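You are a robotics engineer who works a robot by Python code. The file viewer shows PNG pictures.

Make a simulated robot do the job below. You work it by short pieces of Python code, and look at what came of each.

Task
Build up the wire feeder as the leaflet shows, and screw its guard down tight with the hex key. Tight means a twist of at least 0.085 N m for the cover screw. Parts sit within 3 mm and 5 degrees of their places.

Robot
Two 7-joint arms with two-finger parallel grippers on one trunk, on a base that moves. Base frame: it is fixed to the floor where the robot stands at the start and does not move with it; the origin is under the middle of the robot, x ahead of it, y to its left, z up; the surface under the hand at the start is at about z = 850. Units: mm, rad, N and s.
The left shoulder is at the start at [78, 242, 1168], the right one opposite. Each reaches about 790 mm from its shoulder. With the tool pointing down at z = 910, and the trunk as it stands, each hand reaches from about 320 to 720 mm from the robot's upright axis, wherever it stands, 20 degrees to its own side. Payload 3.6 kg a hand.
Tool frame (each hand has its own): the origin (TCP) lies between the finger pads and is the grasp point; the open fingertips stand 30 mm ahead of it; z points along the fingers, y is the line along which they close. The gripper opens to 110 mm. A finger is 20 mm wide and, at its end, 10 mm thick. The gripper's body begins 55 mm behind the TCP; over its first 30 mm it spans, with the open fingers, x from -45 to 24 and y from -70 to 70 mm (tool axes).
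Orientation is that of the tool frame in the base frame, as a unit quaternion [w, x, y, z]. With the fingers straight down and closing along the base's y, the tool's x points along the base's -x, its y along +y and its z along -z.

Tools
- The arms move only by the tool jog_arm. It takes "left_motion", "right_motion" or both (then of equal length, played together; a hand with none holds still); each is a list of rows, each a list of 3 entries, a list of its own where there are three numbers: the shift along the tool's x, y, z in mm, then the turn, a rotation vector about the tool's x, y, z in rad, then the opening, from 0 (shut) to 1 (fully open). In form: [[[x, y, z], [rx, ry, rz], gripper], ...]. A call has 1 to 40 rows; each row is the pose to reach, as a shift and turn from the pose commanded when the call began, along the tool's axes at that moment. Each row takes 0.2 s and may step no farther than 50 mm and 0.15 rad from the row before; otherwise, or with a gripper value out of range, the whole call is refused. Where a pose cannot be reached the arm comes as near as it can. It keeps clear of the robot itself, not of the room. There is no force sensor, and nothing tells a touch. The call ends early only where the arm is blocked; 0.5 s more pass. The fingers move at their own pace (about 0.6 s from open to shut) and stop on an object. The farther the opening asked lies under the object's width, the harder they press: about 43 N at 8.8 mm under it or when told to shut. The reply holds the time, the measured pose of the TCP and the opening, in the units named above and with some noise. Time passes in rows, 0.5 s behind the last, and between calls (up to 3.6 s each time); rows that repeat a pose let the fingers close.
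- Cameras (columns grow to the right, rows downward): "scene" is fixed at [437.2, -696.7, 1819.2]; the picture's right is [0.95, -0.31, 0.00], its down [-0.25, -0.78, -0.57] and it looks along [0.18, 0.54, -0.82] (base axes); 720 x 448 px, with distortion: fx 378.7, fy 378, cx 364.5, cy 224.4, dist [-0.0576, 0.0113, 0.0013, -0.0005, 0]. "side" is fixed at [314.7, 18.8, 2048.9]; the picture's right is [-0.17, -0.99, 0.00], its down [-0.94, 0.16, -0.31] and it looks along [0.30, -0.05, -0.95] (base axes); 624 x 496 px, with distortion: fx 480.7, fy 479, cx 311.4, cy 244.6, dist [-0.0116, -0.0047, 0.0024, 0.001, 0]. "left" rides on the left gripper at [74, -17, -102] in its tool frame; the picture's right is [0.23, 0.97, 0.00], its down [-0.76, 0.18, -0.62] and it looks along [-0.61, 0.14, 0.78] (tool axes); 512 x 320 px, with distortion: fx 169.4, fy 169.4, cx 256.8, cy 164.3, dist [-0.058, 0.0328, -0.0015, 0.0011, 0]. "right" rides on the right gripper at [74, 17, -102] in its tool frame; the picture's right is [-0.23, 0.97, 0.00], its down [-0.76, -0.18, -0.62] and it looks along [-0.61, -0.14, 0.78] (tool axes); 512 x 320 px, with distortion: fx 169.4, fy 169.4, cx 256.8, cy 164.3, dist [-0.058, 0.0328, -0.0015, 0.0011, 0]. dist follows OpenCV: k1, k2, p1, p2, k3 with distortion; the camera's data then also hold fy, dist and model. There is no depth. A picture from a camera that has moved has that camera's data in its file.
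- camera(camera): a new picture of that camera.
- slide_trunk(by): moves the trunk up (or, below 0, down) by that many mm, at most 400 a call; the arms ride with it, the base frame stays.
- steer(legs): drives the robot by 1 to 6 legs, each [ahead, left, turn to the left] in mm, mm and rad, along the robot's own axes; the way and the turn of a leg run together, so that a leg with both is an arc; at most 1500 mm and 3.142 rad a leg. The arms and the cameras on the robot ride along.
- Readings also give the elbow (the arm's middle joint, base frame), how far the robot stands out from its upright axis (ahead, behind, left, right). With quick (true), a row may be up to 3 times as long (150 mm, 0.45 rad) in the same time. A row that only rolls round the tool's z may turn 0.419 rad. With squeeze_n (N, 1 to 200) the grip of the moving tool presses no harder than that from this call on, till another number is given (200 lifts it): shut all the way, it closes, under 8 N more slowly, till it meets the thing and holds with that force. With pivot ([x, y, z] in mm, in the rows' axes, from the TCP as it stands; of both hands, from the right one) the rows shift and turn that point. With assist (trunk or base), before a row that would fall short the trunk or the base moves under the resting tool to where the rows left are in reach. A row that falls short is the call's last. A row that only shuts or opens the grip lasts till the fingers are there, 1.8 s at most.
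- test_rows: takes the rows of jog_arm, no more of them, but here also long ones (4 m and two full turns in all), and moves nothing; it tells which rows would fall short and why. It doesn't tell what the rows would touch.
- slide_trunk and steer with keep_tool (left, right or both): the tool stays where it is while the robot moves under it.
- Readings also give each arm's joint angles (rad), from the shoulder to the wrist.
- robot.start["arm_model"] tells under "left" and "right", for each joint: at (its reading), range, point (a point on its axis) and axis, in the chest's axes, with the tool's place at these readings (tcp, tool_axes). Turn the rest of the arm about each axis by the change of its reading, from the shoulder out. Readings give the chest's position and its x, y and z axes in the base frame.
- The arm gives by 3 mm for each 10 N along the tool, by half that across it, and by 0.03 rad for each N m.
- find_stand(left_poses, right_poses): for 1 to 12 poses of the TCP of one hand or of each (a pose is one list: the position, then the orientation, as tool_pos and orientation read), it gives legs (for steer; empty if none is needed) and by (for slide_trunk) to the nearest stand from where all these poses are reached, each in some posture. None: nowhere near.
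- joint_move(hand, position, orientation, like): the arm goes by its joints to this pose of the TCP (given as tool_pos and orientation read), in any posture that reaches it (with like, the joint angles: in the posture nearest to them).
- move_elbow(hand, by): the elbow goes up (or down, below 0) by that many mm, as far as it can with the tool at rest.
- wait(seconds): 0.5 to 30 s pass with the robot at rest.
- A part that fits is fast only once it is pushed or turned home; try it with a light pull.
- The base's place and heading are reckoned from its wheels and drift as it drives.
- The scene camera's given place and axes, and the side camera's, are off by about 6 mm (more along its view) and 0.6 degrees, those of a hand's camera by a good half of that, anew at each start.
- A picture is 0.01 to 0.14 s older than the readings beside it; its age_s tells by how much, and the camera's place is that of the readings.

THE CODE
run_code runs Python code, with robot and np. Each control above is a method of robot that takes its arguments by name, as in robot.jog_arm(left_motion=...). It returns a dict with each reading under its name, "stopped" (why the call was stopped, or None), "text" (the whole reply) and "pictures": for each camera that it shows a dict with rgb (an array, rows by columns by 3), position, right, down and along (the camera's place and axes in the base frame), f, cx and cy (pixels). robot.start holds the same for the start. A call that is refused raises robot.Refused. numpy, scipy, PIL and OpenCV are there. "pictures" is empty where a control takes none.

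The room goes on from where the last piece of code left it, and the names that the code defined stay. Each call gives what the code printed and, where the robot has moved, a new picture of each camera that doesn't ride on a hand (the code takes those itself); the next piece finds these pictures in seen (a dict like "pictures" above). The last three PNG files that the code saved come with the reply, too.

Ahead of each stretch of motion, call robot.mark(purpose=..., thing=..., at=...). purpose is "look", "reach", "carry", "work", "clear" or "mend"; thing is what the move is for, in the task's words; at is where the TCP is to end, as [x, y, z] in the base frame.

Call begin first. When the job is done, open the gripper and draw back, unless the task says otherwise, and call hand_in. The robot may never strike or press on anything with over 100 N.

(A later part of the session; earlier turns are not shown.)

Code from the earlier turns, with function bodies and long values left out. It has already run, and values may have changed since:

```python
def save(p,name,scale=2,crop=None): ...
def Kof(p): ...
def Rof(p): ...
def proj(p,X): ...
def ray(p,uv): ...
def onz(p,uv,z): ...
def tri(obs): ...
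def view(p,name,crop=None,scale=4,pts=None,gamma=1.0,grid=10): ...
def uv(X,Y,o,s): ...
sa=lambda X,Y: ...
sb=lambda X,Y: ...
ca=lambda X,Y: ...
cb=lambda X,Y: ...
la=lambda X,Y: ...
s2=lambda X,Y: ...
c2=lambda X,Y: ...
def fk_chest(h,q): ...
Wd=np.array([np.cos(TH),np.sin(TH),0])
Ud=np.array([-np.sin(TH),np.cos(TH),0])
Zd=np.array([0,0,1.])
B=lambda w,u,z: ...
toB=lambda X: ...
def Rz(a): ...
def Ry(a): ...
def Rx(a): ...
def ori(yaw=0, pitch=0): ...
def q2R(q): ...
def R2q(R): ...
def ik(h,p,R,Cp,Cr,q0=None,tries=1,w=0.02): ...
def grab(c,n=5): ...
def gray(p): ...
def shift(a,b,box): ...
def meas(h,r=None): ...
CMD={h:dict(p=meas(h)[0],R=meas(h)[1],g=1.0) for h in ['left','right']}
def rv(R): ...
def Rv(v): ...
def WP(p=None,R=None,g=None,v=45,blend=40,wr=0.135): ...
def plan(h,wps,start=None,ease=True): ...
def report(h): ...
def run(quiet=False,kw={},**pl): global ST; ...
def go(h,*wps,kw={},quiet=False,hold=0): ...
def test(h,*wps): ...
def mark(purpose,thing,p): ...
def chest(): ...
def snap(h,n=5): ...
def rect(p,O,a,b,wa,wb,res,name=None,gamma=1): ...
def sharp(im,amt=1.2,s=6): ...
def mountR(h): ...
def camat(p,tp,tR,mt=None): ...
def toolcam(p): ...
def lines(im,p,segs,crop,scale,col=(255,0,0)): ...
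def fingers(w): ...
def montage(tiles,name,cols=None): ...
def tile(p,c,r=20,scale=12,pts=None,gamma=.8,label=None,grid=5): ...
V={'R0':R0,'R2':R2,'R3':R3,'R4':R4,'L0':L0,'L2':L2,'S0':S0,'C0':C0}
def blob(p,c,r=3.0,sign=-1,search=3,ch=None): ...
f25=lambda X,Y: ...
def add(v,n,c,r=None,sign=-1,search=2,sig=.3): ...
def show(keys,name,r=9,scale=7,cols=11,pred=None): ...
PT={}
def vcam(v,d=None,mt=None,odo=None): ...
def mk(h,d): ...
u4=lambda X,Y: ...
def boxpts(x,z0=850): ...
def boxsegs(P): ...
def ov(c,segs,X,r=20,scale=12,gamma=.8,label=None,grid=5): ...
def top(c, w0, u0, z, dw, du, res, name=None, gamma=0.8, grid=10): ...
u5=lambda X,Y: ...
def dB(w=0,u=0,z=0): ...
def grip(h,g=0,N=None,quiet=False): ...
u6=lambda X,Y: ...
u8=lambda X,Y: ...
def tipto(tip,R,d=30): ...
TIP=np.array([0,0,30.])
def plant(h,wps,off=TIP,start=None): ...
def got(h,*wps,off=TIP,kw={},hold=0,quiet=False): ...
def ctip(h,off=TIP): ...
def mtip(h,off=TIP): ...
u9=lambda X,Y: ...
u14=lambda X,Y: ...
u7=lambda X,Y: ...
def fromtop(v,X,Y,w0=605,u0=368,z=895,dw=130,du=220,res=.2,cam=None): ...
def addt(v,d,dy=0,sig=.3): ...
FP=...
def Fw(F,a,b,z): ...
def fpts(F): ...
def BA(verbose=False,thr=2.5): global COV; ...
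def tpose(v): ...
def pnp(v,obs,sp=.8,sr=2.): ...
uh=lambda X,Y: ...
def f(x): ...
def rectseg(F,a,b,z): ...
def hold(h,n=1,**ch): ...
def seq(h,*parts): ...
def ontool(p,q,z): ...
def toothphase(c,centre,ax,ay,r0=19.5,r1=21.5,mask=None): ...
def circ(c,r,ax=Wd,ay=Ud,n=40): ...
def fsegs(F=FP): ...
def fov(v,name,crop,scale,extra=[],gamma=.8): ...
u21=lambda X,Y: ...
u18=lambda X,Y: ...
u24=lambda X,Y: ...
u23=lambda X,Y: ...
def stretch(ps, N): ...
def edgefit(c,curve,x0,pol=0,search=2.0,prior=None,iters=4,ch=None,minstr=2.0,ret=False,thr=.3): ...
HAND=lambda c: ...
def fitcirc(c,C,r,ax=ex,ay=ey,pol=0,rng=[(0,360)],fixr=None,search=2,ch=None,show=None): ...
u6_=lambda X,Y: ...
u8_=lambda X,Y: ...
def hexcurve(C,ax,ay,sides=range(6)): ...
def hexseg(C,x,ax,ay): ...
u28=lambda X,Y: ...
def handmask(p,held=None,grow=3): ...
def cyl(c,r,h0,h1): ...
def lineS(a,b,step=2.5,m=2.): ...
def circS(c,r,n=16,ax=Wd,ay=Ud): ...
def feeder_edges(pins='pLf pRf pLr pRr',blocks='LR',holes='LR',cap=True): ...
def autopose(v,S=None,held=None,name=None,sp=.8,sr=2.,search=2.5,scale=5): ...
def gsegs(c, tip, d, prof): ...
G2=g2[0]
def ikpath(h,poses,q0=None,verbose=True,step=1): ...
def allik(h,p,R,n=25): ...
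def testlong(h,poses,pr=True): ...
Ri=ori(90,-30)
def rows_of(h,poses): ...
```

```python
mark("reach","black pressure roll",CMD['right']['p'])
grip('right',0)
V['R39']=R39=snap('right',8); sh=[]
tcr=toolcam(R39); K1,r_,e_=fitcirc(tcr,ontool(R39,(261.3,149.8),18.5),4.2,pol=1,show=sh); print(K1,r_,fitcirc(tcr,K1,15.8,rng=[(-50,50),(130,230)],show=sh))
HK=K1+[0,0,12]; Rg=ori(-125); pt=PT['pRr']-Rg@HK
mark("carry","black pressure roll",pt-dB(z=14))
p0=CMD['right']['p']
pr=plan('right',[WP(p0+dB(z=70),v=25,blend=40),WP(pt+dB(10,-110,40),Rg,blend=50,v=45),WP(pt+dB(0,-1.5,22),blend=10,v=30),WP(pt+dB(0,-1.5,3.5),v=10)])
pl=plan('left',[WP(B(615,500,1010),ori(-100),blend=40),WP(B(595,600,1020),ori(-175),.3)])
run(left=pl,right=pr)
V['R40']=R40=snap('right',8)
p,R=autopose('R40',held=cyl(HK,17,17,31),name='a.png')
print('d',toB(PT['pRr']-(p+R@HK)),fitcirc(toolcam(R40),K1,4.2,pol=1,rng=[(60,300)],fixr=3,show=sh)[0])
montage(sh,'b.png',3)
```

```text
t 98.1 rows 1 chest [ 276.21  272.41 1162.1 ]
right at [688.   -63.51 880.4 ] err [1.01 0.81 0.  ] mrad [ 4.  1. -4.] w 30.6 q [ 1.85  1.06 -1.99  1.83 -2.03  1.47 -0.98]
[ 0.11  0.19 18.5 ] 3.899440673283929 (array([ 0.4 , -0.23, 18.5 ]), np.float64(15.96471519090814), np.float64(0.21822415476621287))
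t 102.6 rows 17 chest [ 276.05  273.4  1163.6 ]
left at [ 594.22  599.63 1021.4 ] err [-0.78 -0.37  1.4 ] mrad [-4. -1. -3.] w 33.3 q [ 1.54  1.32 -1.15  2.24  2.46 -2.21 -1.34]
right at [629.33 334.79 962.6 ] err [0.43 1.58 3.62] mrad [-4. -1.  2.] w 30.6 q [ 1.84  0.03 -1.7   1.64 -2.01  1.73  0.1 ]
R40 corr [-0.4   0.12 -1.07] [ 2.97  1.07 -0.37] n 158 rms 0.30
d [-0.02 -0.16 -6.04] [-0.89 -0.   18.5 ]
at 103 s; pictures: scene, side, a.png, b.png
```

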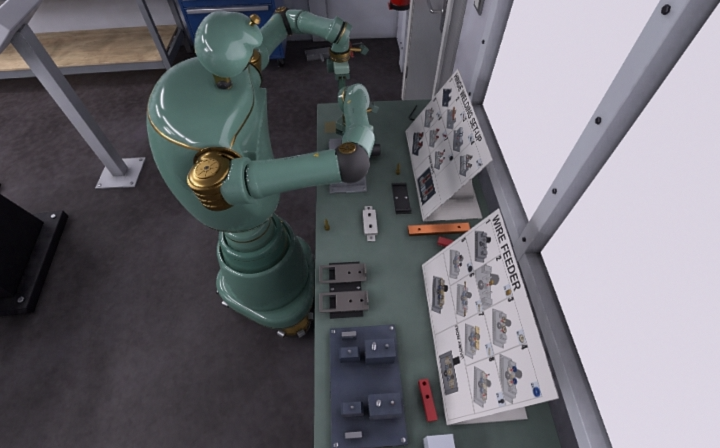

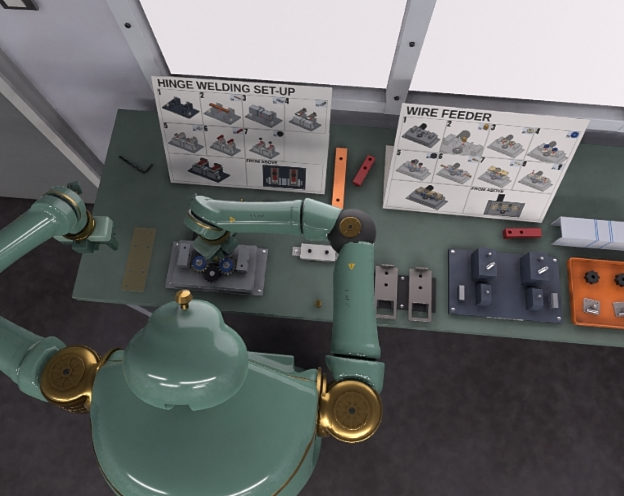

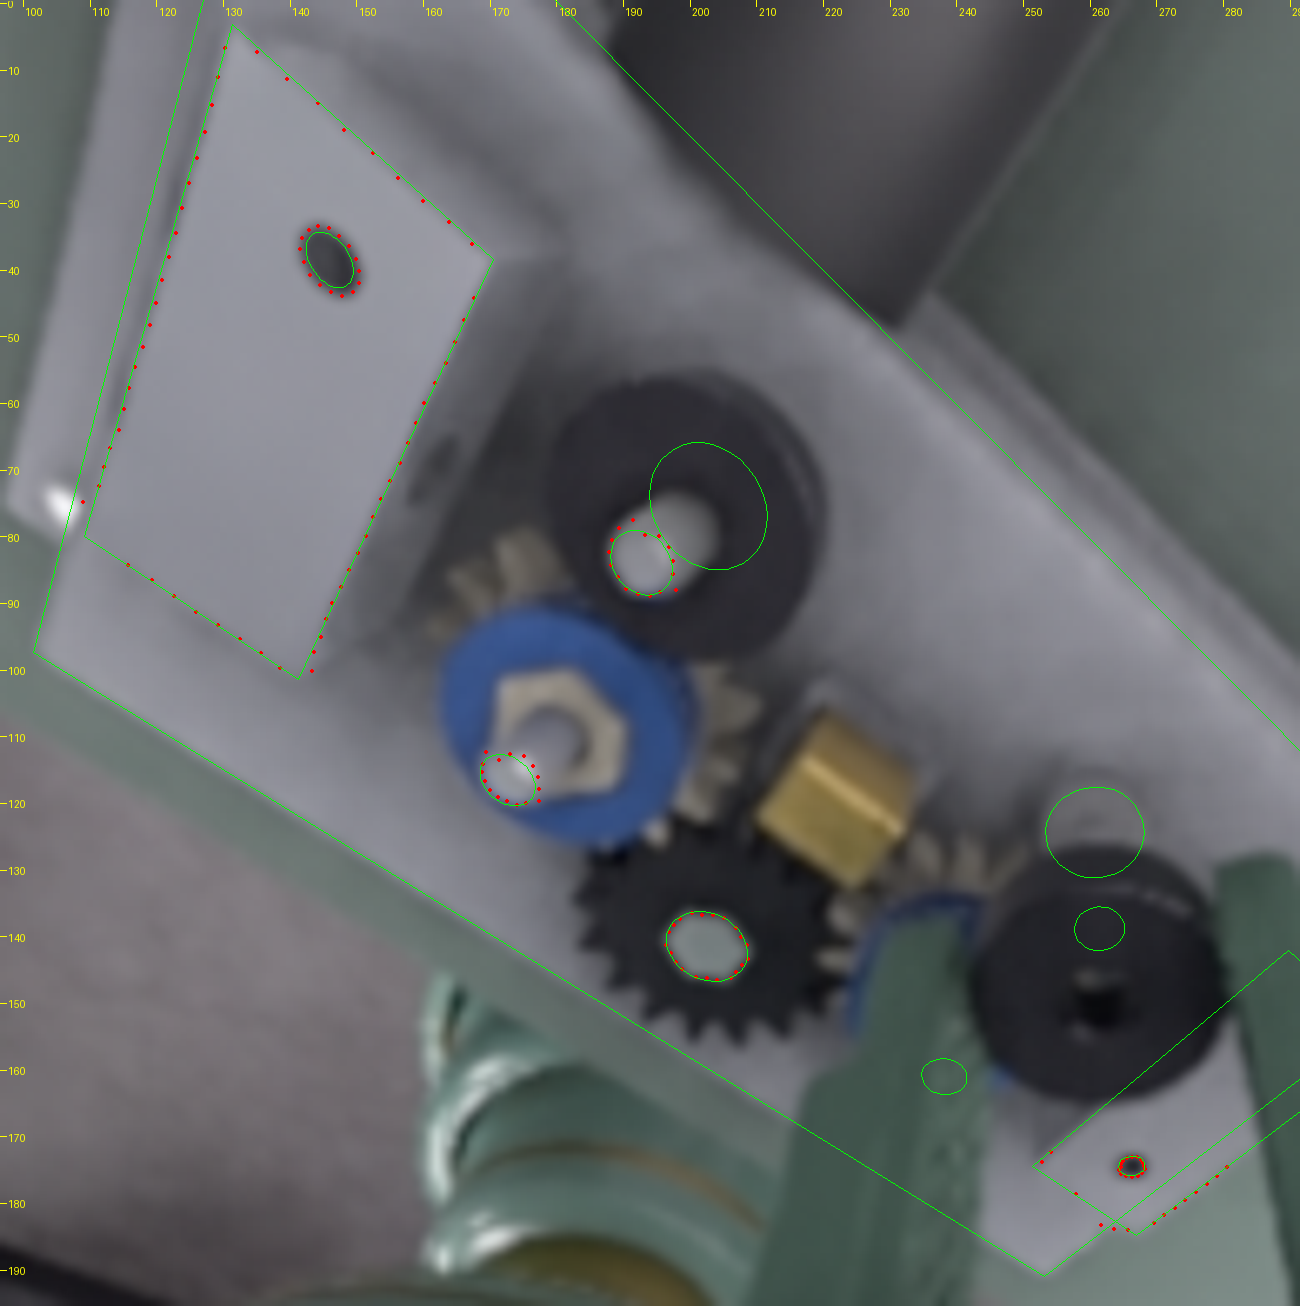

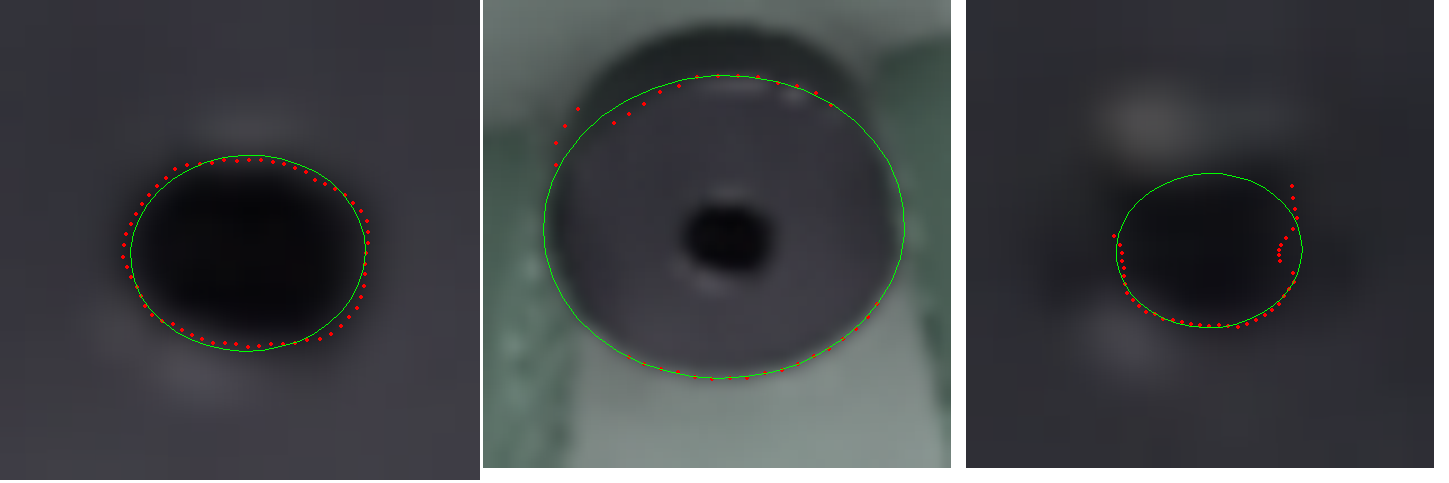

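```python
p0=CMD['right']['p']; e0=meas('right')[0][2]-p0[2]
go('right',WP(p0+dB(.15,-.45,-4),v=4,blend=0),WP(p0+dB(.15,-.45,-12.5),v=3))
p,R=meas('right')
if p[2]<952.3:
    go('right',WP(CMD['right']['p']+dB(z=-7.5),v=4))
V['R41']=R41=snap('right',6); view(R41,'a.png',(190,70,320,190),6,gamma=.7)
p,R=autopose('R41',held=cyl(HK,17,17,31)); print(toB(p+R@TIP))
```

```text
t 104.0 rows 5 chest [ 275.86  273.76 1163.6 ]
right at [629.82 334.5  946.7 ] err [0.77 1.74 0.22] mrad [-1.  2.  2.] w 30.6 q [ 1.81  0.03 -1.72  1.64 -2.03  1.71  0.11]
t 105.1 rows 3 chest [ 275.83  273.86 1163.6 ]
right at [628.54 333.86 940.5 ] err [-0.51  1.1   1.52] mrad [2. 1. 4.] w 30.6 q [ 1.8   0.03 -1.73  1.64 -2.03  1.7   0.12]
R41 corr [1.23 0.65 0.43] [ 2.46  0.01 -0.73] n 163 rms 0.31
[629.73 334.63 910.93]
at 105 s; pictures: scene, side, a.png
```

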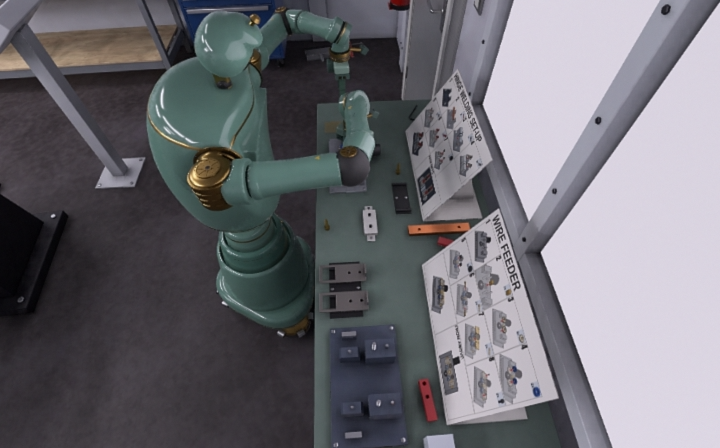

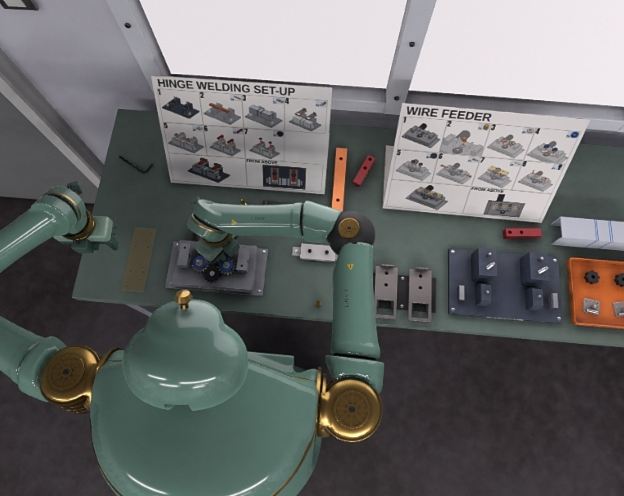

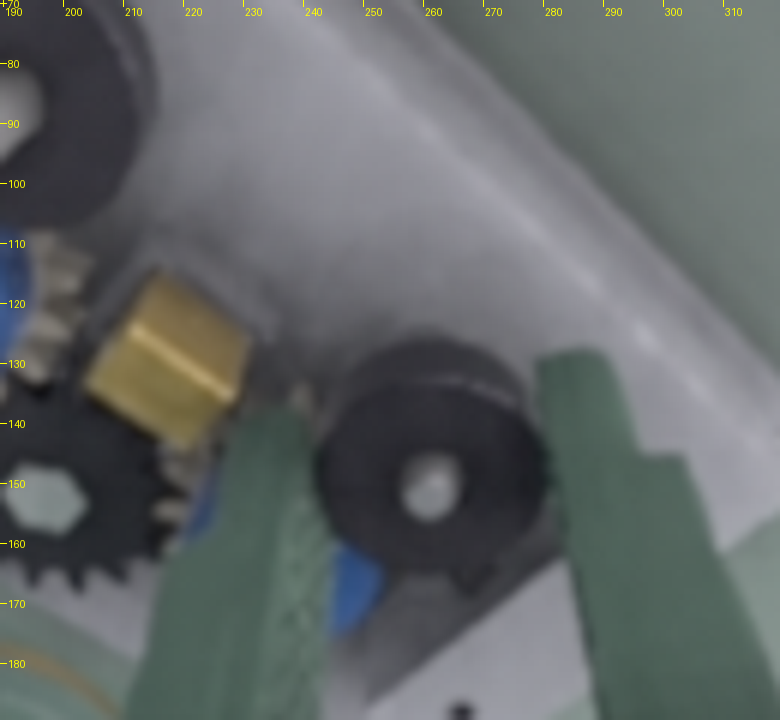

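```python
p0=CMD['right']['p']
mark("clear","black pressure roll",p0+dB(z=48))
run(right=seq('right',('g',0.335,3),[WP(p0+dB(z=48),v=25)]))
V['R42']=R42=snap('right',8)
p,R=autopose('R42',name='a.png')
for z in (908,910): print(z,[toB(x) if i==0 else x for i,x in enumerate(fitcirc(vcam('R42'),np.r_[PT['pRr'][:2],z],15.8,Wd,Ud,rng=[(-130,30),(200,260)]))],toB(PT['pRr']))
OBST={'base':((540,660),(243,494),(850,857)),'body':((543,658),(269,468),(850,890.5)),'blkR':((584,641),(283.5,308),(890,915)),'blkL':((584,641),(429.5,454),(890,915)),'rolls':((572,646),(312,426),(890,911)),'pins':((591,634),(330,407),(890,925)),
'motor':((657,728),(394,440),(850,894)),'bplate':((748,798),(144,274),(850,855)),'lip1':((748,798),(258,270),(850,870)),'lip2':((748,798),(148,160),(850,870)),'bolts':((754,795),(204,214),(850,859)),
'holder':((643,682),(70,160),(850,872)),'holdertabs':((648,676),(48,182),(850,859)),'hinges':((498,648),(-190,-15),(850,885)),'orange':((776,962),(58,92),(850,866)),'guard':((525,700),(543,603),(850,854))}
def hullpts(h,g):
    w=g*55; P=[]; s_=1 if h=='right' else -1
    for sg in(1,-1):
        P+=[(x,sg*(w+y),z) for x in(-10,0,10) for y in(0,10) for z in(30,20,10,0)]+[(x,sg*(w+y),z) for x in(-10,10) for y in(0,17) for z in(-2,-20,-40,-55)]
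    nf=len(P)
    P+=[(x,y,z) for x in(-45,-20,0,24) for y in np.linspace(-70,70,9) for z in(-55,-85)]+[(x,y,z) for x in(-50,45) for y in np.linspace(-65,65,5) for z in(-110,-140)]+[(x,y,z) for x in(-50,50) for y in(-50,0,50) for z in(-190,-220)]
    P+=[(x,17*s_+y,z) for x in(55,105) for y in(-25,25) for z in(-80,-135)]
    return np.array(P,float),nf
def clearance(h,poses,skip=(),extra=None,show=5):
    best={}
    for i,q in enumerate(poses):
        Pt,nf=hullpts(h,q['g']); X=toB(q['p']+Pt@q['R'].T); D={'table':np.where(X[:,0]>495,X[:,2]-850,99)}
        for n,bx in {**OBST,**(extra or {})}.items():
            lo=np.array([b[0] for b in bx]); hi=np.array([b[1] for b in bx]); e=np.maximum(lo-X,X-hi); D[n]=np.where((e<0).all(1),e.max(1),np.linalg.norm(np.maximum(e,0),axis=1))
        for n,w0,ua,ub in(('leafH',828,105,530),('leafW',801,-467,-44)):
            dn=-.87*(X[:,0]-w0)+.493*(X[:,2]-852); du=np.maximum(np.maximum(ua-X[:,1],X[:,1]-ub),0); D[n]=np.where(du>0,np.hypot(np.maximum(dn,0),du),dn)
        for n,d in D.items():
            if n in skip: continue
            for part,sl in(('finger',slice(0,nf)),('body',slice(nf,None))):
                m=d[sl].min()
                if m<best.get((n,part),(1e9,))[0]: best[(n,part)]=(m,i)
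    print('clear:',[(k[0],k[1],round(float(v[0]),1),v[1]) for k,v in sorted(best.items(),key=lambda kv:kv[1][0])[:show]])
Rp=ori(-105,62); hd=Rp[:,2]*[1,1,0]; hd/=np.linalg.norm(hd); G2b=np.r_[G2[:2],850]
tg=G2b+9*hd+[0,0,9.9]
wps=[WP(B(700,275,975),ori(-113,22),.33,blend=40),WP(tg-Rp[:,2]*55+[0,0,25],Rp,blend=15,v=30),WP(tg-Rp[:,2]*35+[0,0,4],v=20)]
ps=plant('right',wps+[WP(tg,v=10)]); clearance('right',ps,show=8); print(robot.test_rows(right_motion=rows_of('right',ps))['text'])
```

```text
t 107.4 rows 6 chest [ 276.05  273.4  1163.6 ]
right at [628.71 333.59 987.7 ] err [-0.34  0.83  0.72] mrad [2. 1. 4.] w 36.7 q [ 1.89  0.04 -1.67  1.64 -1.97  1.76  0.08]
R42 corr [0.77 0.49 0.56] [ 1.07 -0.03 -0.94] n 198 rms 0.24
908 [array([629.46, 337.74, 908.  ]), np.float64(17.334051701896048), np.float64(1.178311976960044)] [629.12 334.68 924.98]
910 [array([629.53, 334.66, 910.  ]), np.float64(15.396748388831595), np.float64(0.8792456029659008)] [629.12 334.68 924.98]
clear: [('table', 'finger', 1.1, 14), ('bplate', 'body', 5.1, 14), ('lip1', 'finger', 6.8, 14), ('bolts', 'body', 9.8, 12), ('table', 'body', 10.1, 14), ('leafH', 'body', 11.9, 14), ('lip1', 'body', 14.6, 14), ('lip2', 'body', 16.7, 13)]
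every row is in reach
at 107 s; pictures: scene, side, a.png
```

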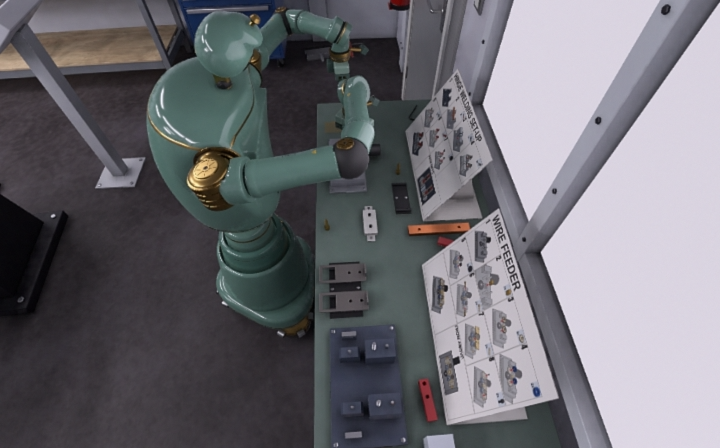

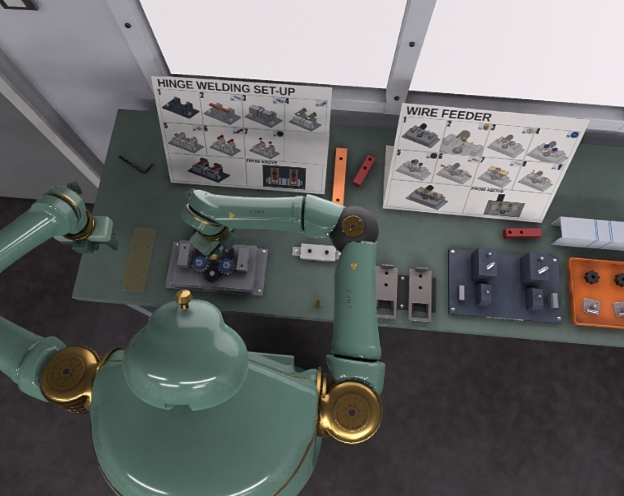

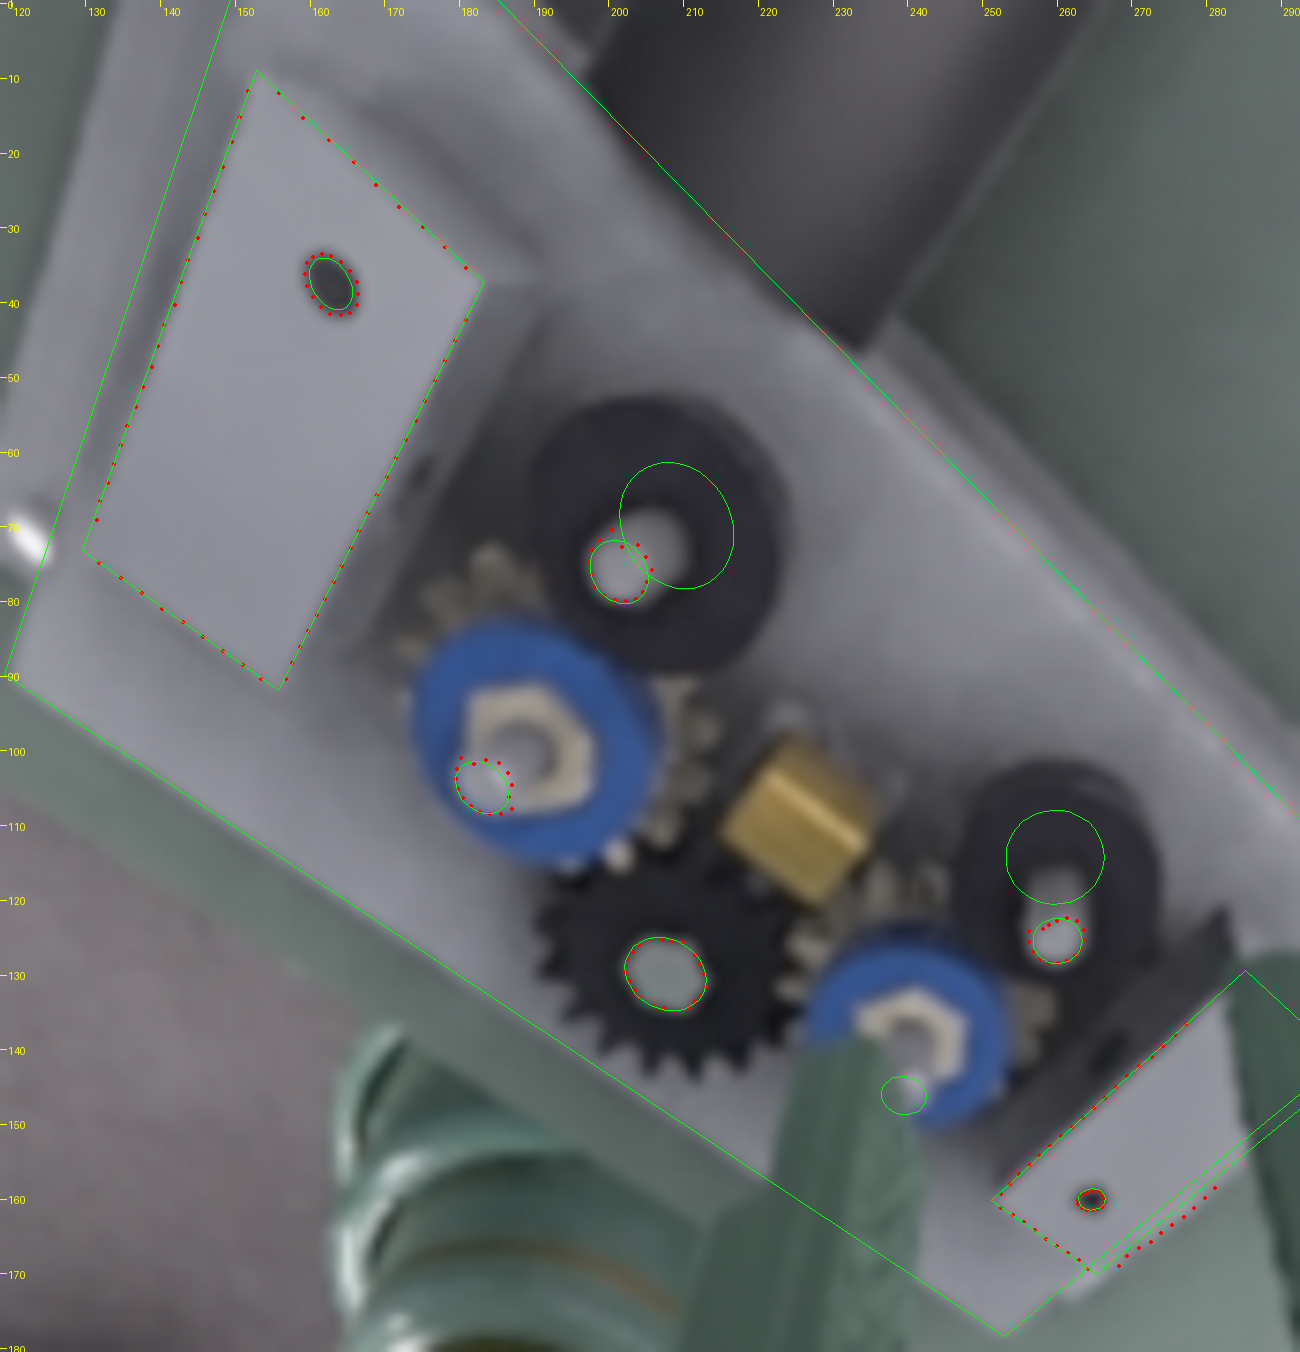

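```python
mark("reach","wire guide",tipto(tg,Rp))
got('right',*wps)
V['R43']=R43=snap('right',8)
view(R43,'a.png',None,2.5,grid=50)
prof=[(0,8.75),(10.3,8.75),(10.3,4.85),(40,4.85),(50,2.3)]
ov(vcam('R43'),gsegs(vcam('R43'),G2b+[0,0,50],Zd,prof),G2b+[0,0,20],36,14).save('b.png')
```

```text
t 109.9 rows 11 chest [ 275.96  273.38 1163.6 ]
right at [762.38 275.61 895.8 ] err [ 1.1  -0.35  1.38] mrad [3. 1. 3.] w 36.7 q [ 1.16  0.54 -1.29  1.57 -1.61  0.65 -0.88]
  pt [769.16 301.25 881.79]
at 110 s; pictures: scene, side, a.png, b.png
```

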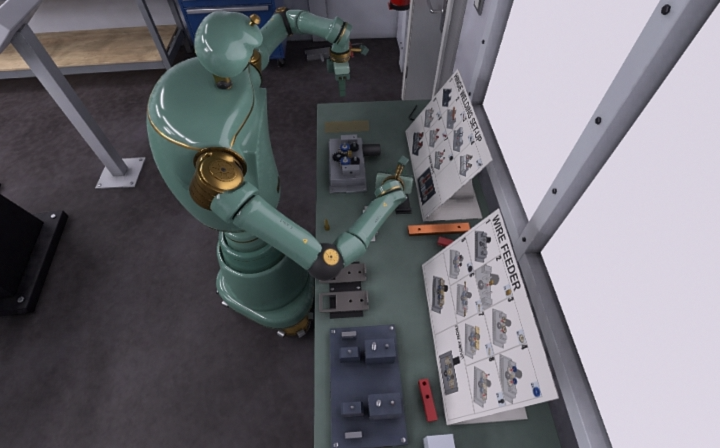

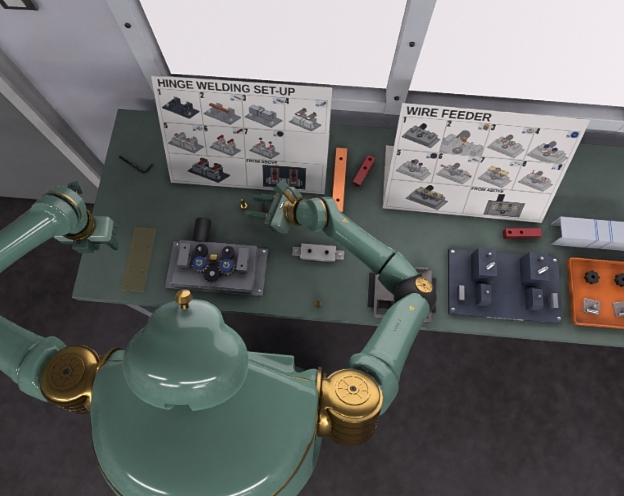

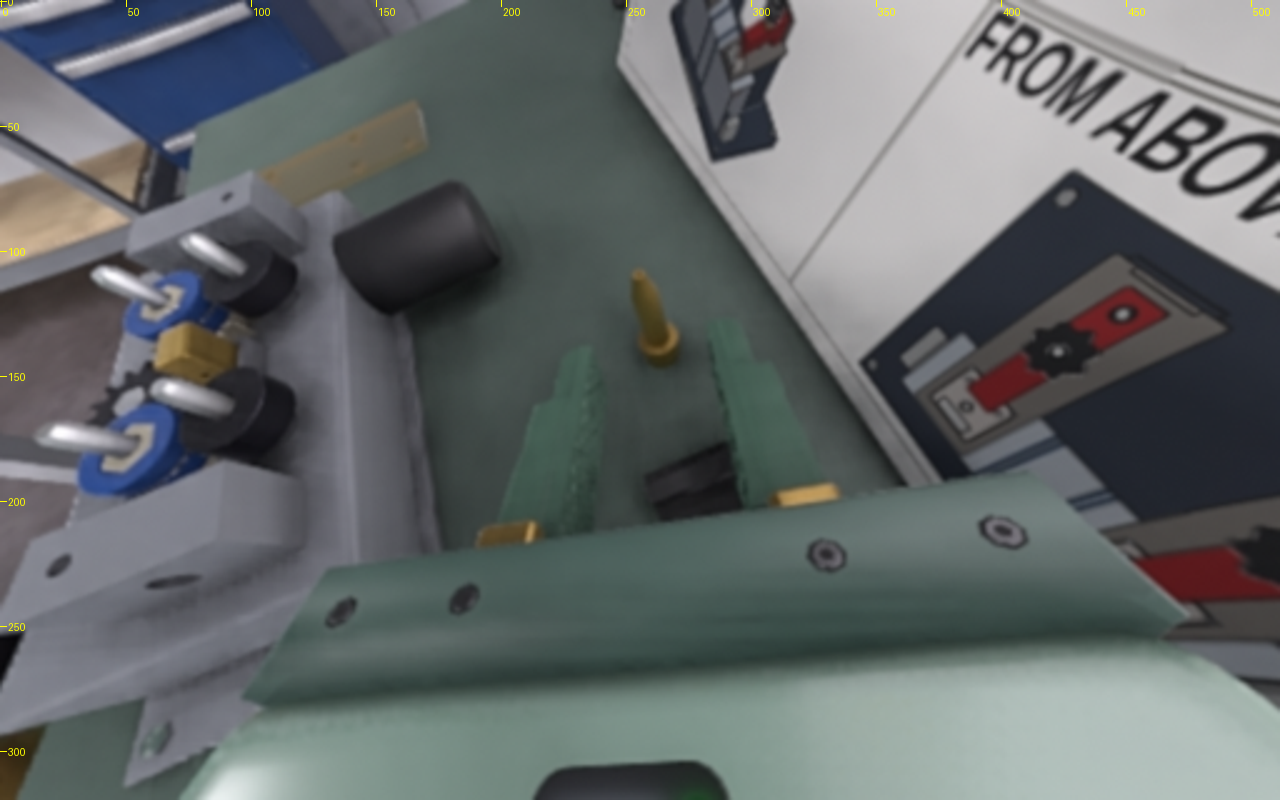

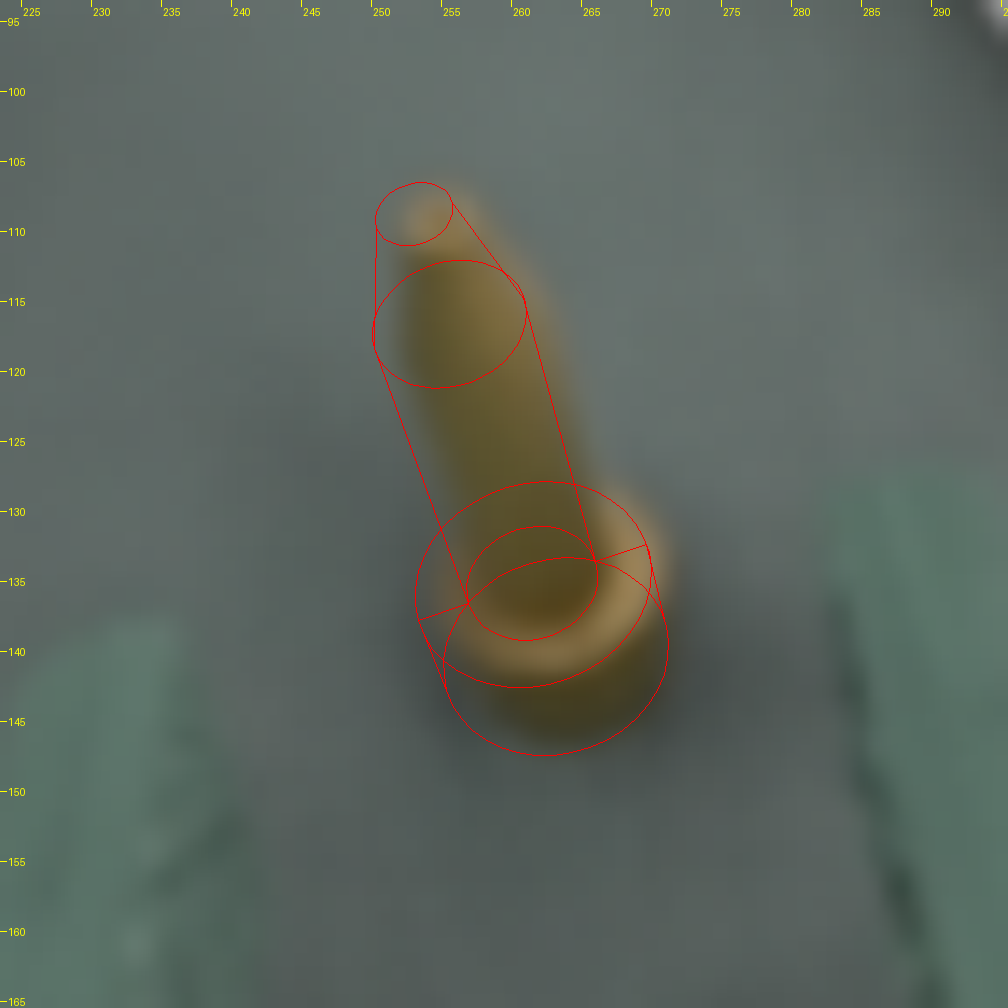

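```python
tg2=tg+dB(1.4,.3,0)-dB(1.0,-.3,.7)
got('right',WP(tg2-Rp[:,2]*12+[0,0,1],g=.27,v=12,blend=5),WP(tg2,v=6))
V['R44']=R44=snap('right',6)
grip('right',0)
V['R45']=R45=snap('right',8)
montage([tile(R44,(260,132),35,10),tile(R45,(260,132),35,10)],'a.png',2)
fov('R43','b.png',(0,60,140,300),5.5,[circ(PT['wRo'],5,Wd,Zd)])
```

```text
t 111.3 rows 6 chest [ 275.96  273.38 1163.6 ]
right at [769.4  308.41 874.2 ] err [-0.29  2.    0.92] mrad [ 0.  3. -2.] w 29.8 q [ 1.14  0.43 -1.31  1.45 -1.62  0.61 -0.89]
  pt [776.26 333.98 860.1 ]
t 111.9 rows 1 chest [ 275.96  273.38 1163.6 ]
right at [768.84 308.57 874.6 ] err [-0.85  2.16  1.32] mrad [-0.  4. -3.] w 14.4 q [ 1.14  0.43 -1.31  1.45 -1.63  0.61 -0.88]
at 112 s; pictures: scene, side, a.png, b.png
```

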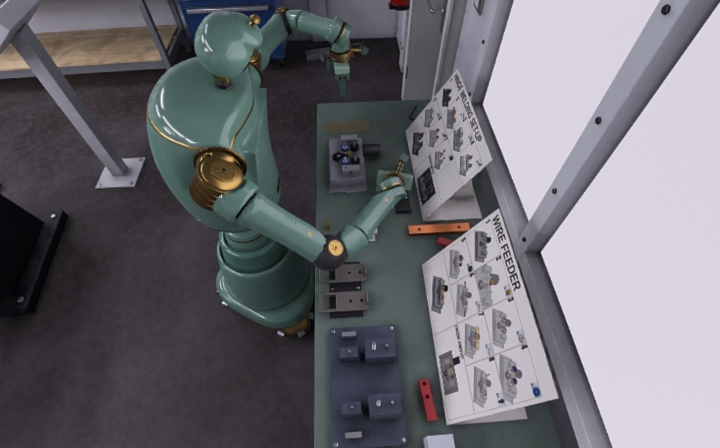

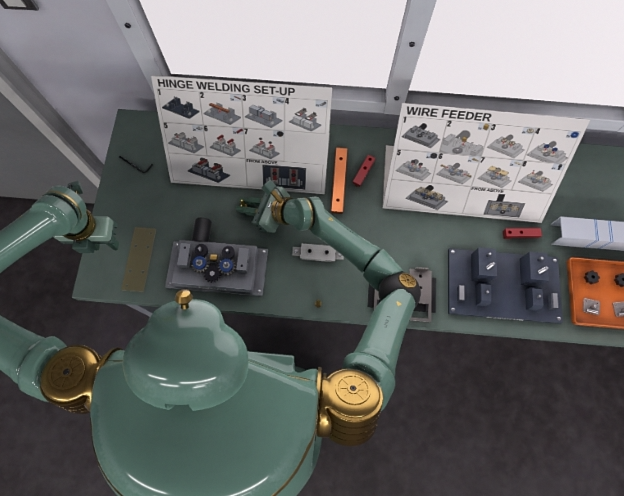

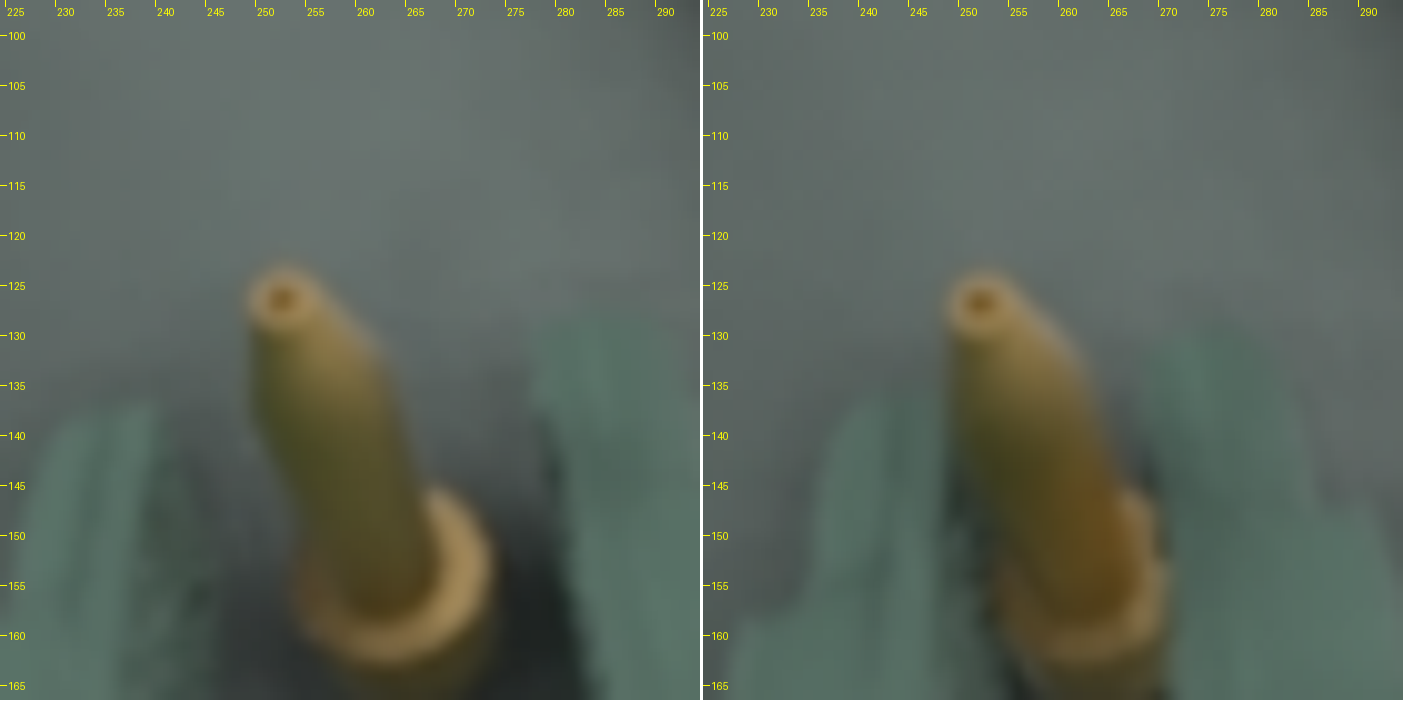

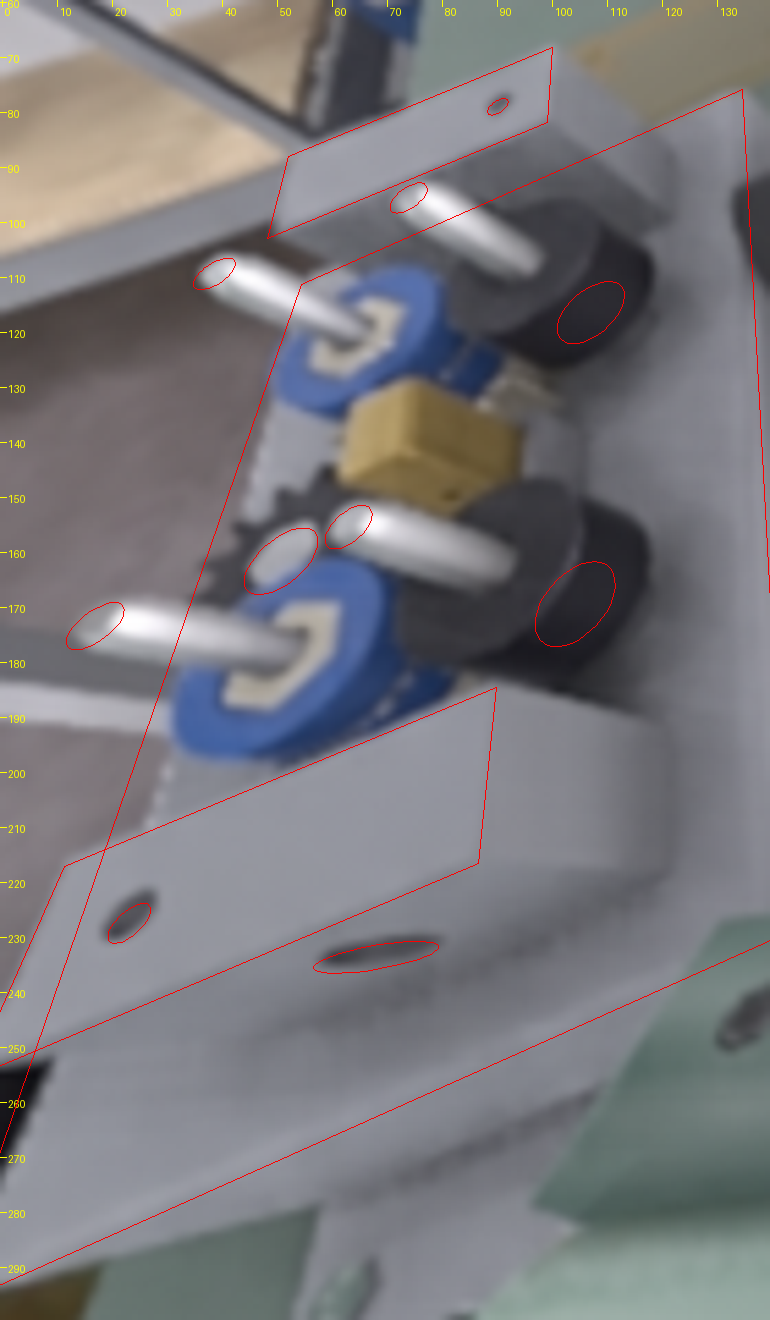

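```python
def fitguide(c,o0,d,prof0,show=None,parts=('ring','sil','tip'),free=(0,1,2,3)):
    """o0: centre of the head's end, d: axis. x = [e1,e2 shift, head length, total length, tilt1, tilt2]"""
    n=np.cross(d,o0+25*d-c['position']); n/=np.linalg.norm(n); m=np.cross(n,d)
    if np.dot(m,c['position']-o0)<0: m=-m
    def cur(x):
        dd=d+x[4]*n/50+x[5]*m/50; o=o0+x[0]*n+x[1]*m; P=[];T=[]
        if 'ring' in parts:
            for a in np.radians(np.arange(-50,51,10)): P.append(o+dd*x[2]+8*(np.cos(a)*m+np.sin(a)*n)); T.append(-np.sin(a)*m+np.cos(a)*n)
        if 'sil' in parts:
            for s_ in np.arange(22,38,2.):
                for sg in(1,-1): P.append(o+dd*s_+sg*4.8*n); T.append(dd)
        if 'tip' in parts:
            for a in np.radians(np.arange(80,281,20)): P.append(o+dd*x[3]+2.4*(np.cos(a)*m+np.sin(a)*n)); T.append(-np.sin(a)*m+np.cos(a)*n)
        return np.array(P),np.array(T)
    x0=np.array([0,0,prof0[0],prof0[1],0,0.]); wt=np.array([.02 if i in free else 20 for i in range(6)])
    x,rms,E=edgefit(c,cur,x0,0,2.5,prior=lambda x:(x-x0)*wt,ret=True,minstr=1.5); o=o0+x[0]*n+x[1]*m; dd=d+x[4]*n/50+x[5]*m/50; dd/=np.linalg.norm(dd)
    if show is not None:
        q=np.round(proj(c,o+25*dd)[0]).astype(int); cr=(q[0]-32,q[1]-32,q[0]+32,q[1]+32)
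        show.append(lines(view(c,None,cr,8,E,.7),c,gsegs(c,o+dd*x[3],dd,[(0,8),(x[2],8),(x[2],4.8),(x[3]-10,4.8),(x[3],2.4)]),cr,8,(0,255,0)))
    return o,dd,x,rms
sh=[]
for v in ['R43','R44','R45']:
    o,dd,x,rms=fitguide(vcam(v),B(775,323.5,849.7),Zd,(10,49.5),sh,free=(0,1,3)); print(v,toB(o),x,rms,'tool',V[v]['tR'].T@(o-V[v]['tp']))
GO=R45['tR'].T@(o-R45['tp']); GD=R45['tR'].T@Zd; GL=x[3]; print(GO,GD,GO+GL*GD)
mark("carry","wire guide",B(612.5,262,922))
go('right',WP(CMD['right']['p']+dB(0,0,40),v=15))
V['R46']=R46=snap('right',6)
o,dd,x,rms=fitguide(toolcam(R46),GO,GD,(10,GL),sh,free=(0,1,5)); print(o,dd,x,rms)
montage(sh,'a.png',2)
```

```text
R43 [775.13 322.92 849.7 ] [-0.21  0.56 10.   48.4  -0.   -0.  ] 0.14590003248982 tool [-17.87   0.26  64.86]
R44 [773.89 323.75 849.7 ] [ 1.12 -0.16 10.   47.83 -0.    0.  ] 0.37568925050052454 tool [-14.11   0.42  25.63]
R45 [772.93 324.19 849.7 ] [ 2.12 -0.5  10.   46.84 -0.    0.  ] 0.9523307615105095 tool [-14.37  -0.04  25.97]
[-14.37  -0.04  25.97] [ 0.88 -0.   -0.47] [26.95 -0.22  3.92]
t 113.1 rows 4 chest [ 276.05  273.4  1163.6 ]
right at [770.08 307.34 913.  ] err [ 0.4   0.94 -0.28] mrad [-0.  4. -3.] w 14.4 q [ 1.22  0.46 -1.31  1.52 -1.68  0.65 -0.77]
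[-14.36  -0.02  25.98] [ 0.88 -0.   -0.47] [-0.02 -0.01 10.   46.84 -0.   -0.02] 0.7775308413125307
at 113 s; pictures: scene, side, a.png
```

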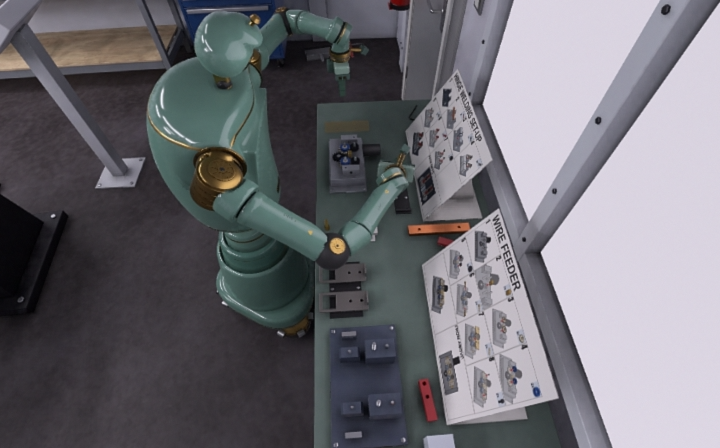

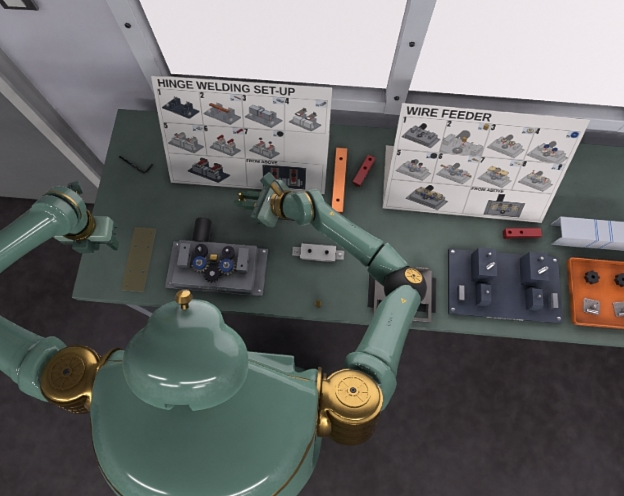

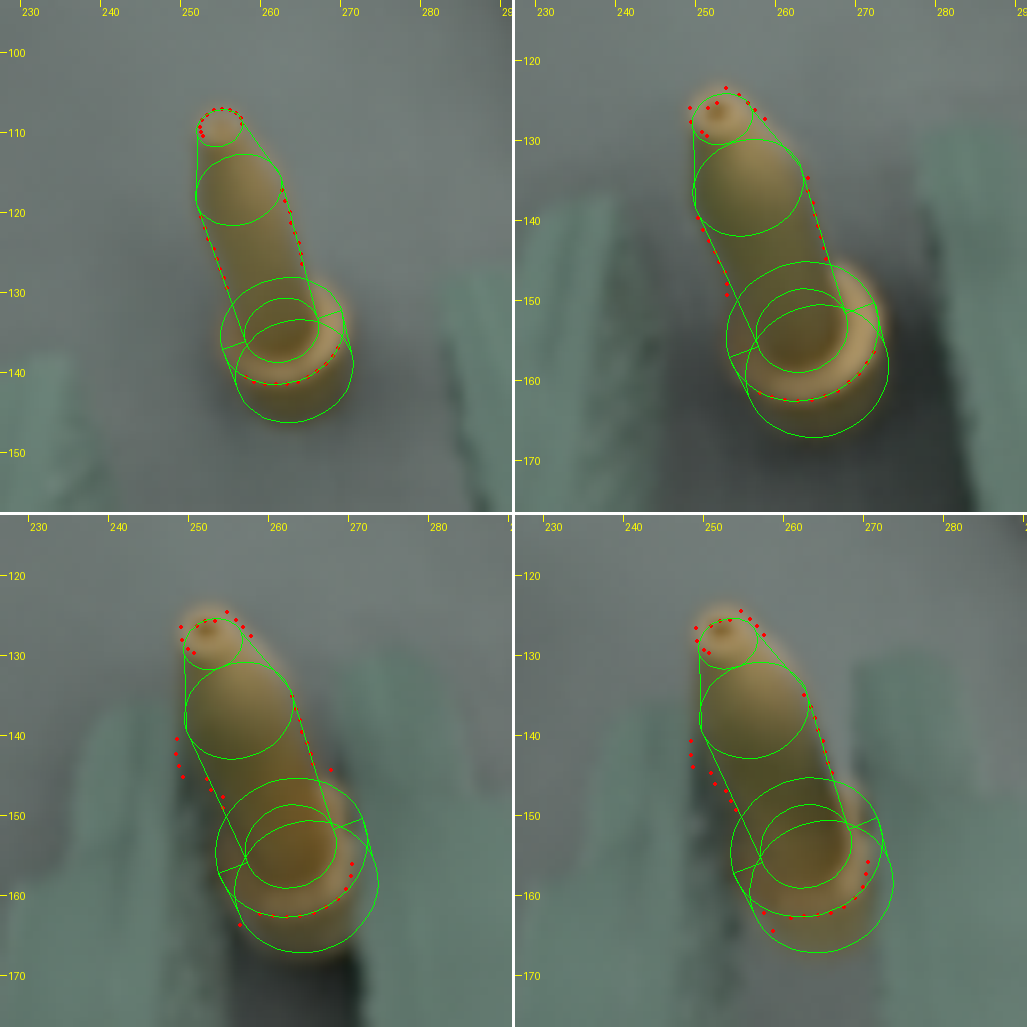

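```python
GO=np.array([-14.3,0,25.8]); tcr=toolcam(R46); dr=ray(tcr,(252.3,126.8)); t_=(48.5-(tcr['position']-GO)@GD)/(dr@GD); GT=tcr['position']+dr*t_; print(GT,GO+48.5*GD)
ZW=904.0
Ri=ori(-90+FP['yaw'],-28); print(toB(Ri@GD))
holeR=Fw(FP,0,-FP['bo'],ZW)
wps=[WP(B(700,270,975),ori(-98,20),blend=40,v=35),WP(holeR+dB(5,-25,45),Ri,blend=20,v=30),WP(holeR+dB(0,-16,2),blend=6,v=15),WP(holeR+dB(-.4,-7,-.8),v=6)]
ps=plant('right',wps,GT); clearance('right',ps,show=6); print(robot.test_rows(right_motion=rows_of('right',ps))['text'])
got('right',*wps,off=GT)
V['R47']=R47=snap('right',8)
p,R=autopose('R47',held=np.array([GO+s_*GD+o_ for s_ in(0,48.5) for o_ in 8*np.r_[np.eye(3),-np.eye(3)]]),name='a.png')
print('tip',toB(p+R@GT),'hole',toB(holeR),'dir',toB(R@GD)*57.3)
tile(R47,(258,138),35,12).save('b.png')
```

```text
[28.62 -0.33  3.21] [28.49 -0.19  2.97]
[-0.01  1.    0.  ]
clear: [('pins', 'body', 15.8, 16), ('body', 'finger', 17.9, 16), ('blkR', 'finger', 20.9, 16), ('rolls', 'body', 29.8, 16), ('base', 'finger', 31.3, 16), ('body', 'body', 32.8, 0)]
every row is in reach
t 117.0 rows 17 chest [ 276.   273.6 1163.6]
right at [614.25 252.9  920.9 ] err [1.61 0.02 1.43] mrad [ 1. -2.  3.] w 14.4 q [ 1.98 -0.09 -2.04  1.65 -1.94  1.91 -0.57]
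  pt [613.82 276.68 904.65]
R47 corr [ 1.21  0.37 -0.79] [12.87  3.97  0.11] n 92 rms 0.43
tip [614.96 277.26 904.17] hole [612.66 283.65 904.  ] dir [-0.53 57.29  0.87]
at 117 s; pictures: scene, side, a.png, b.png
```

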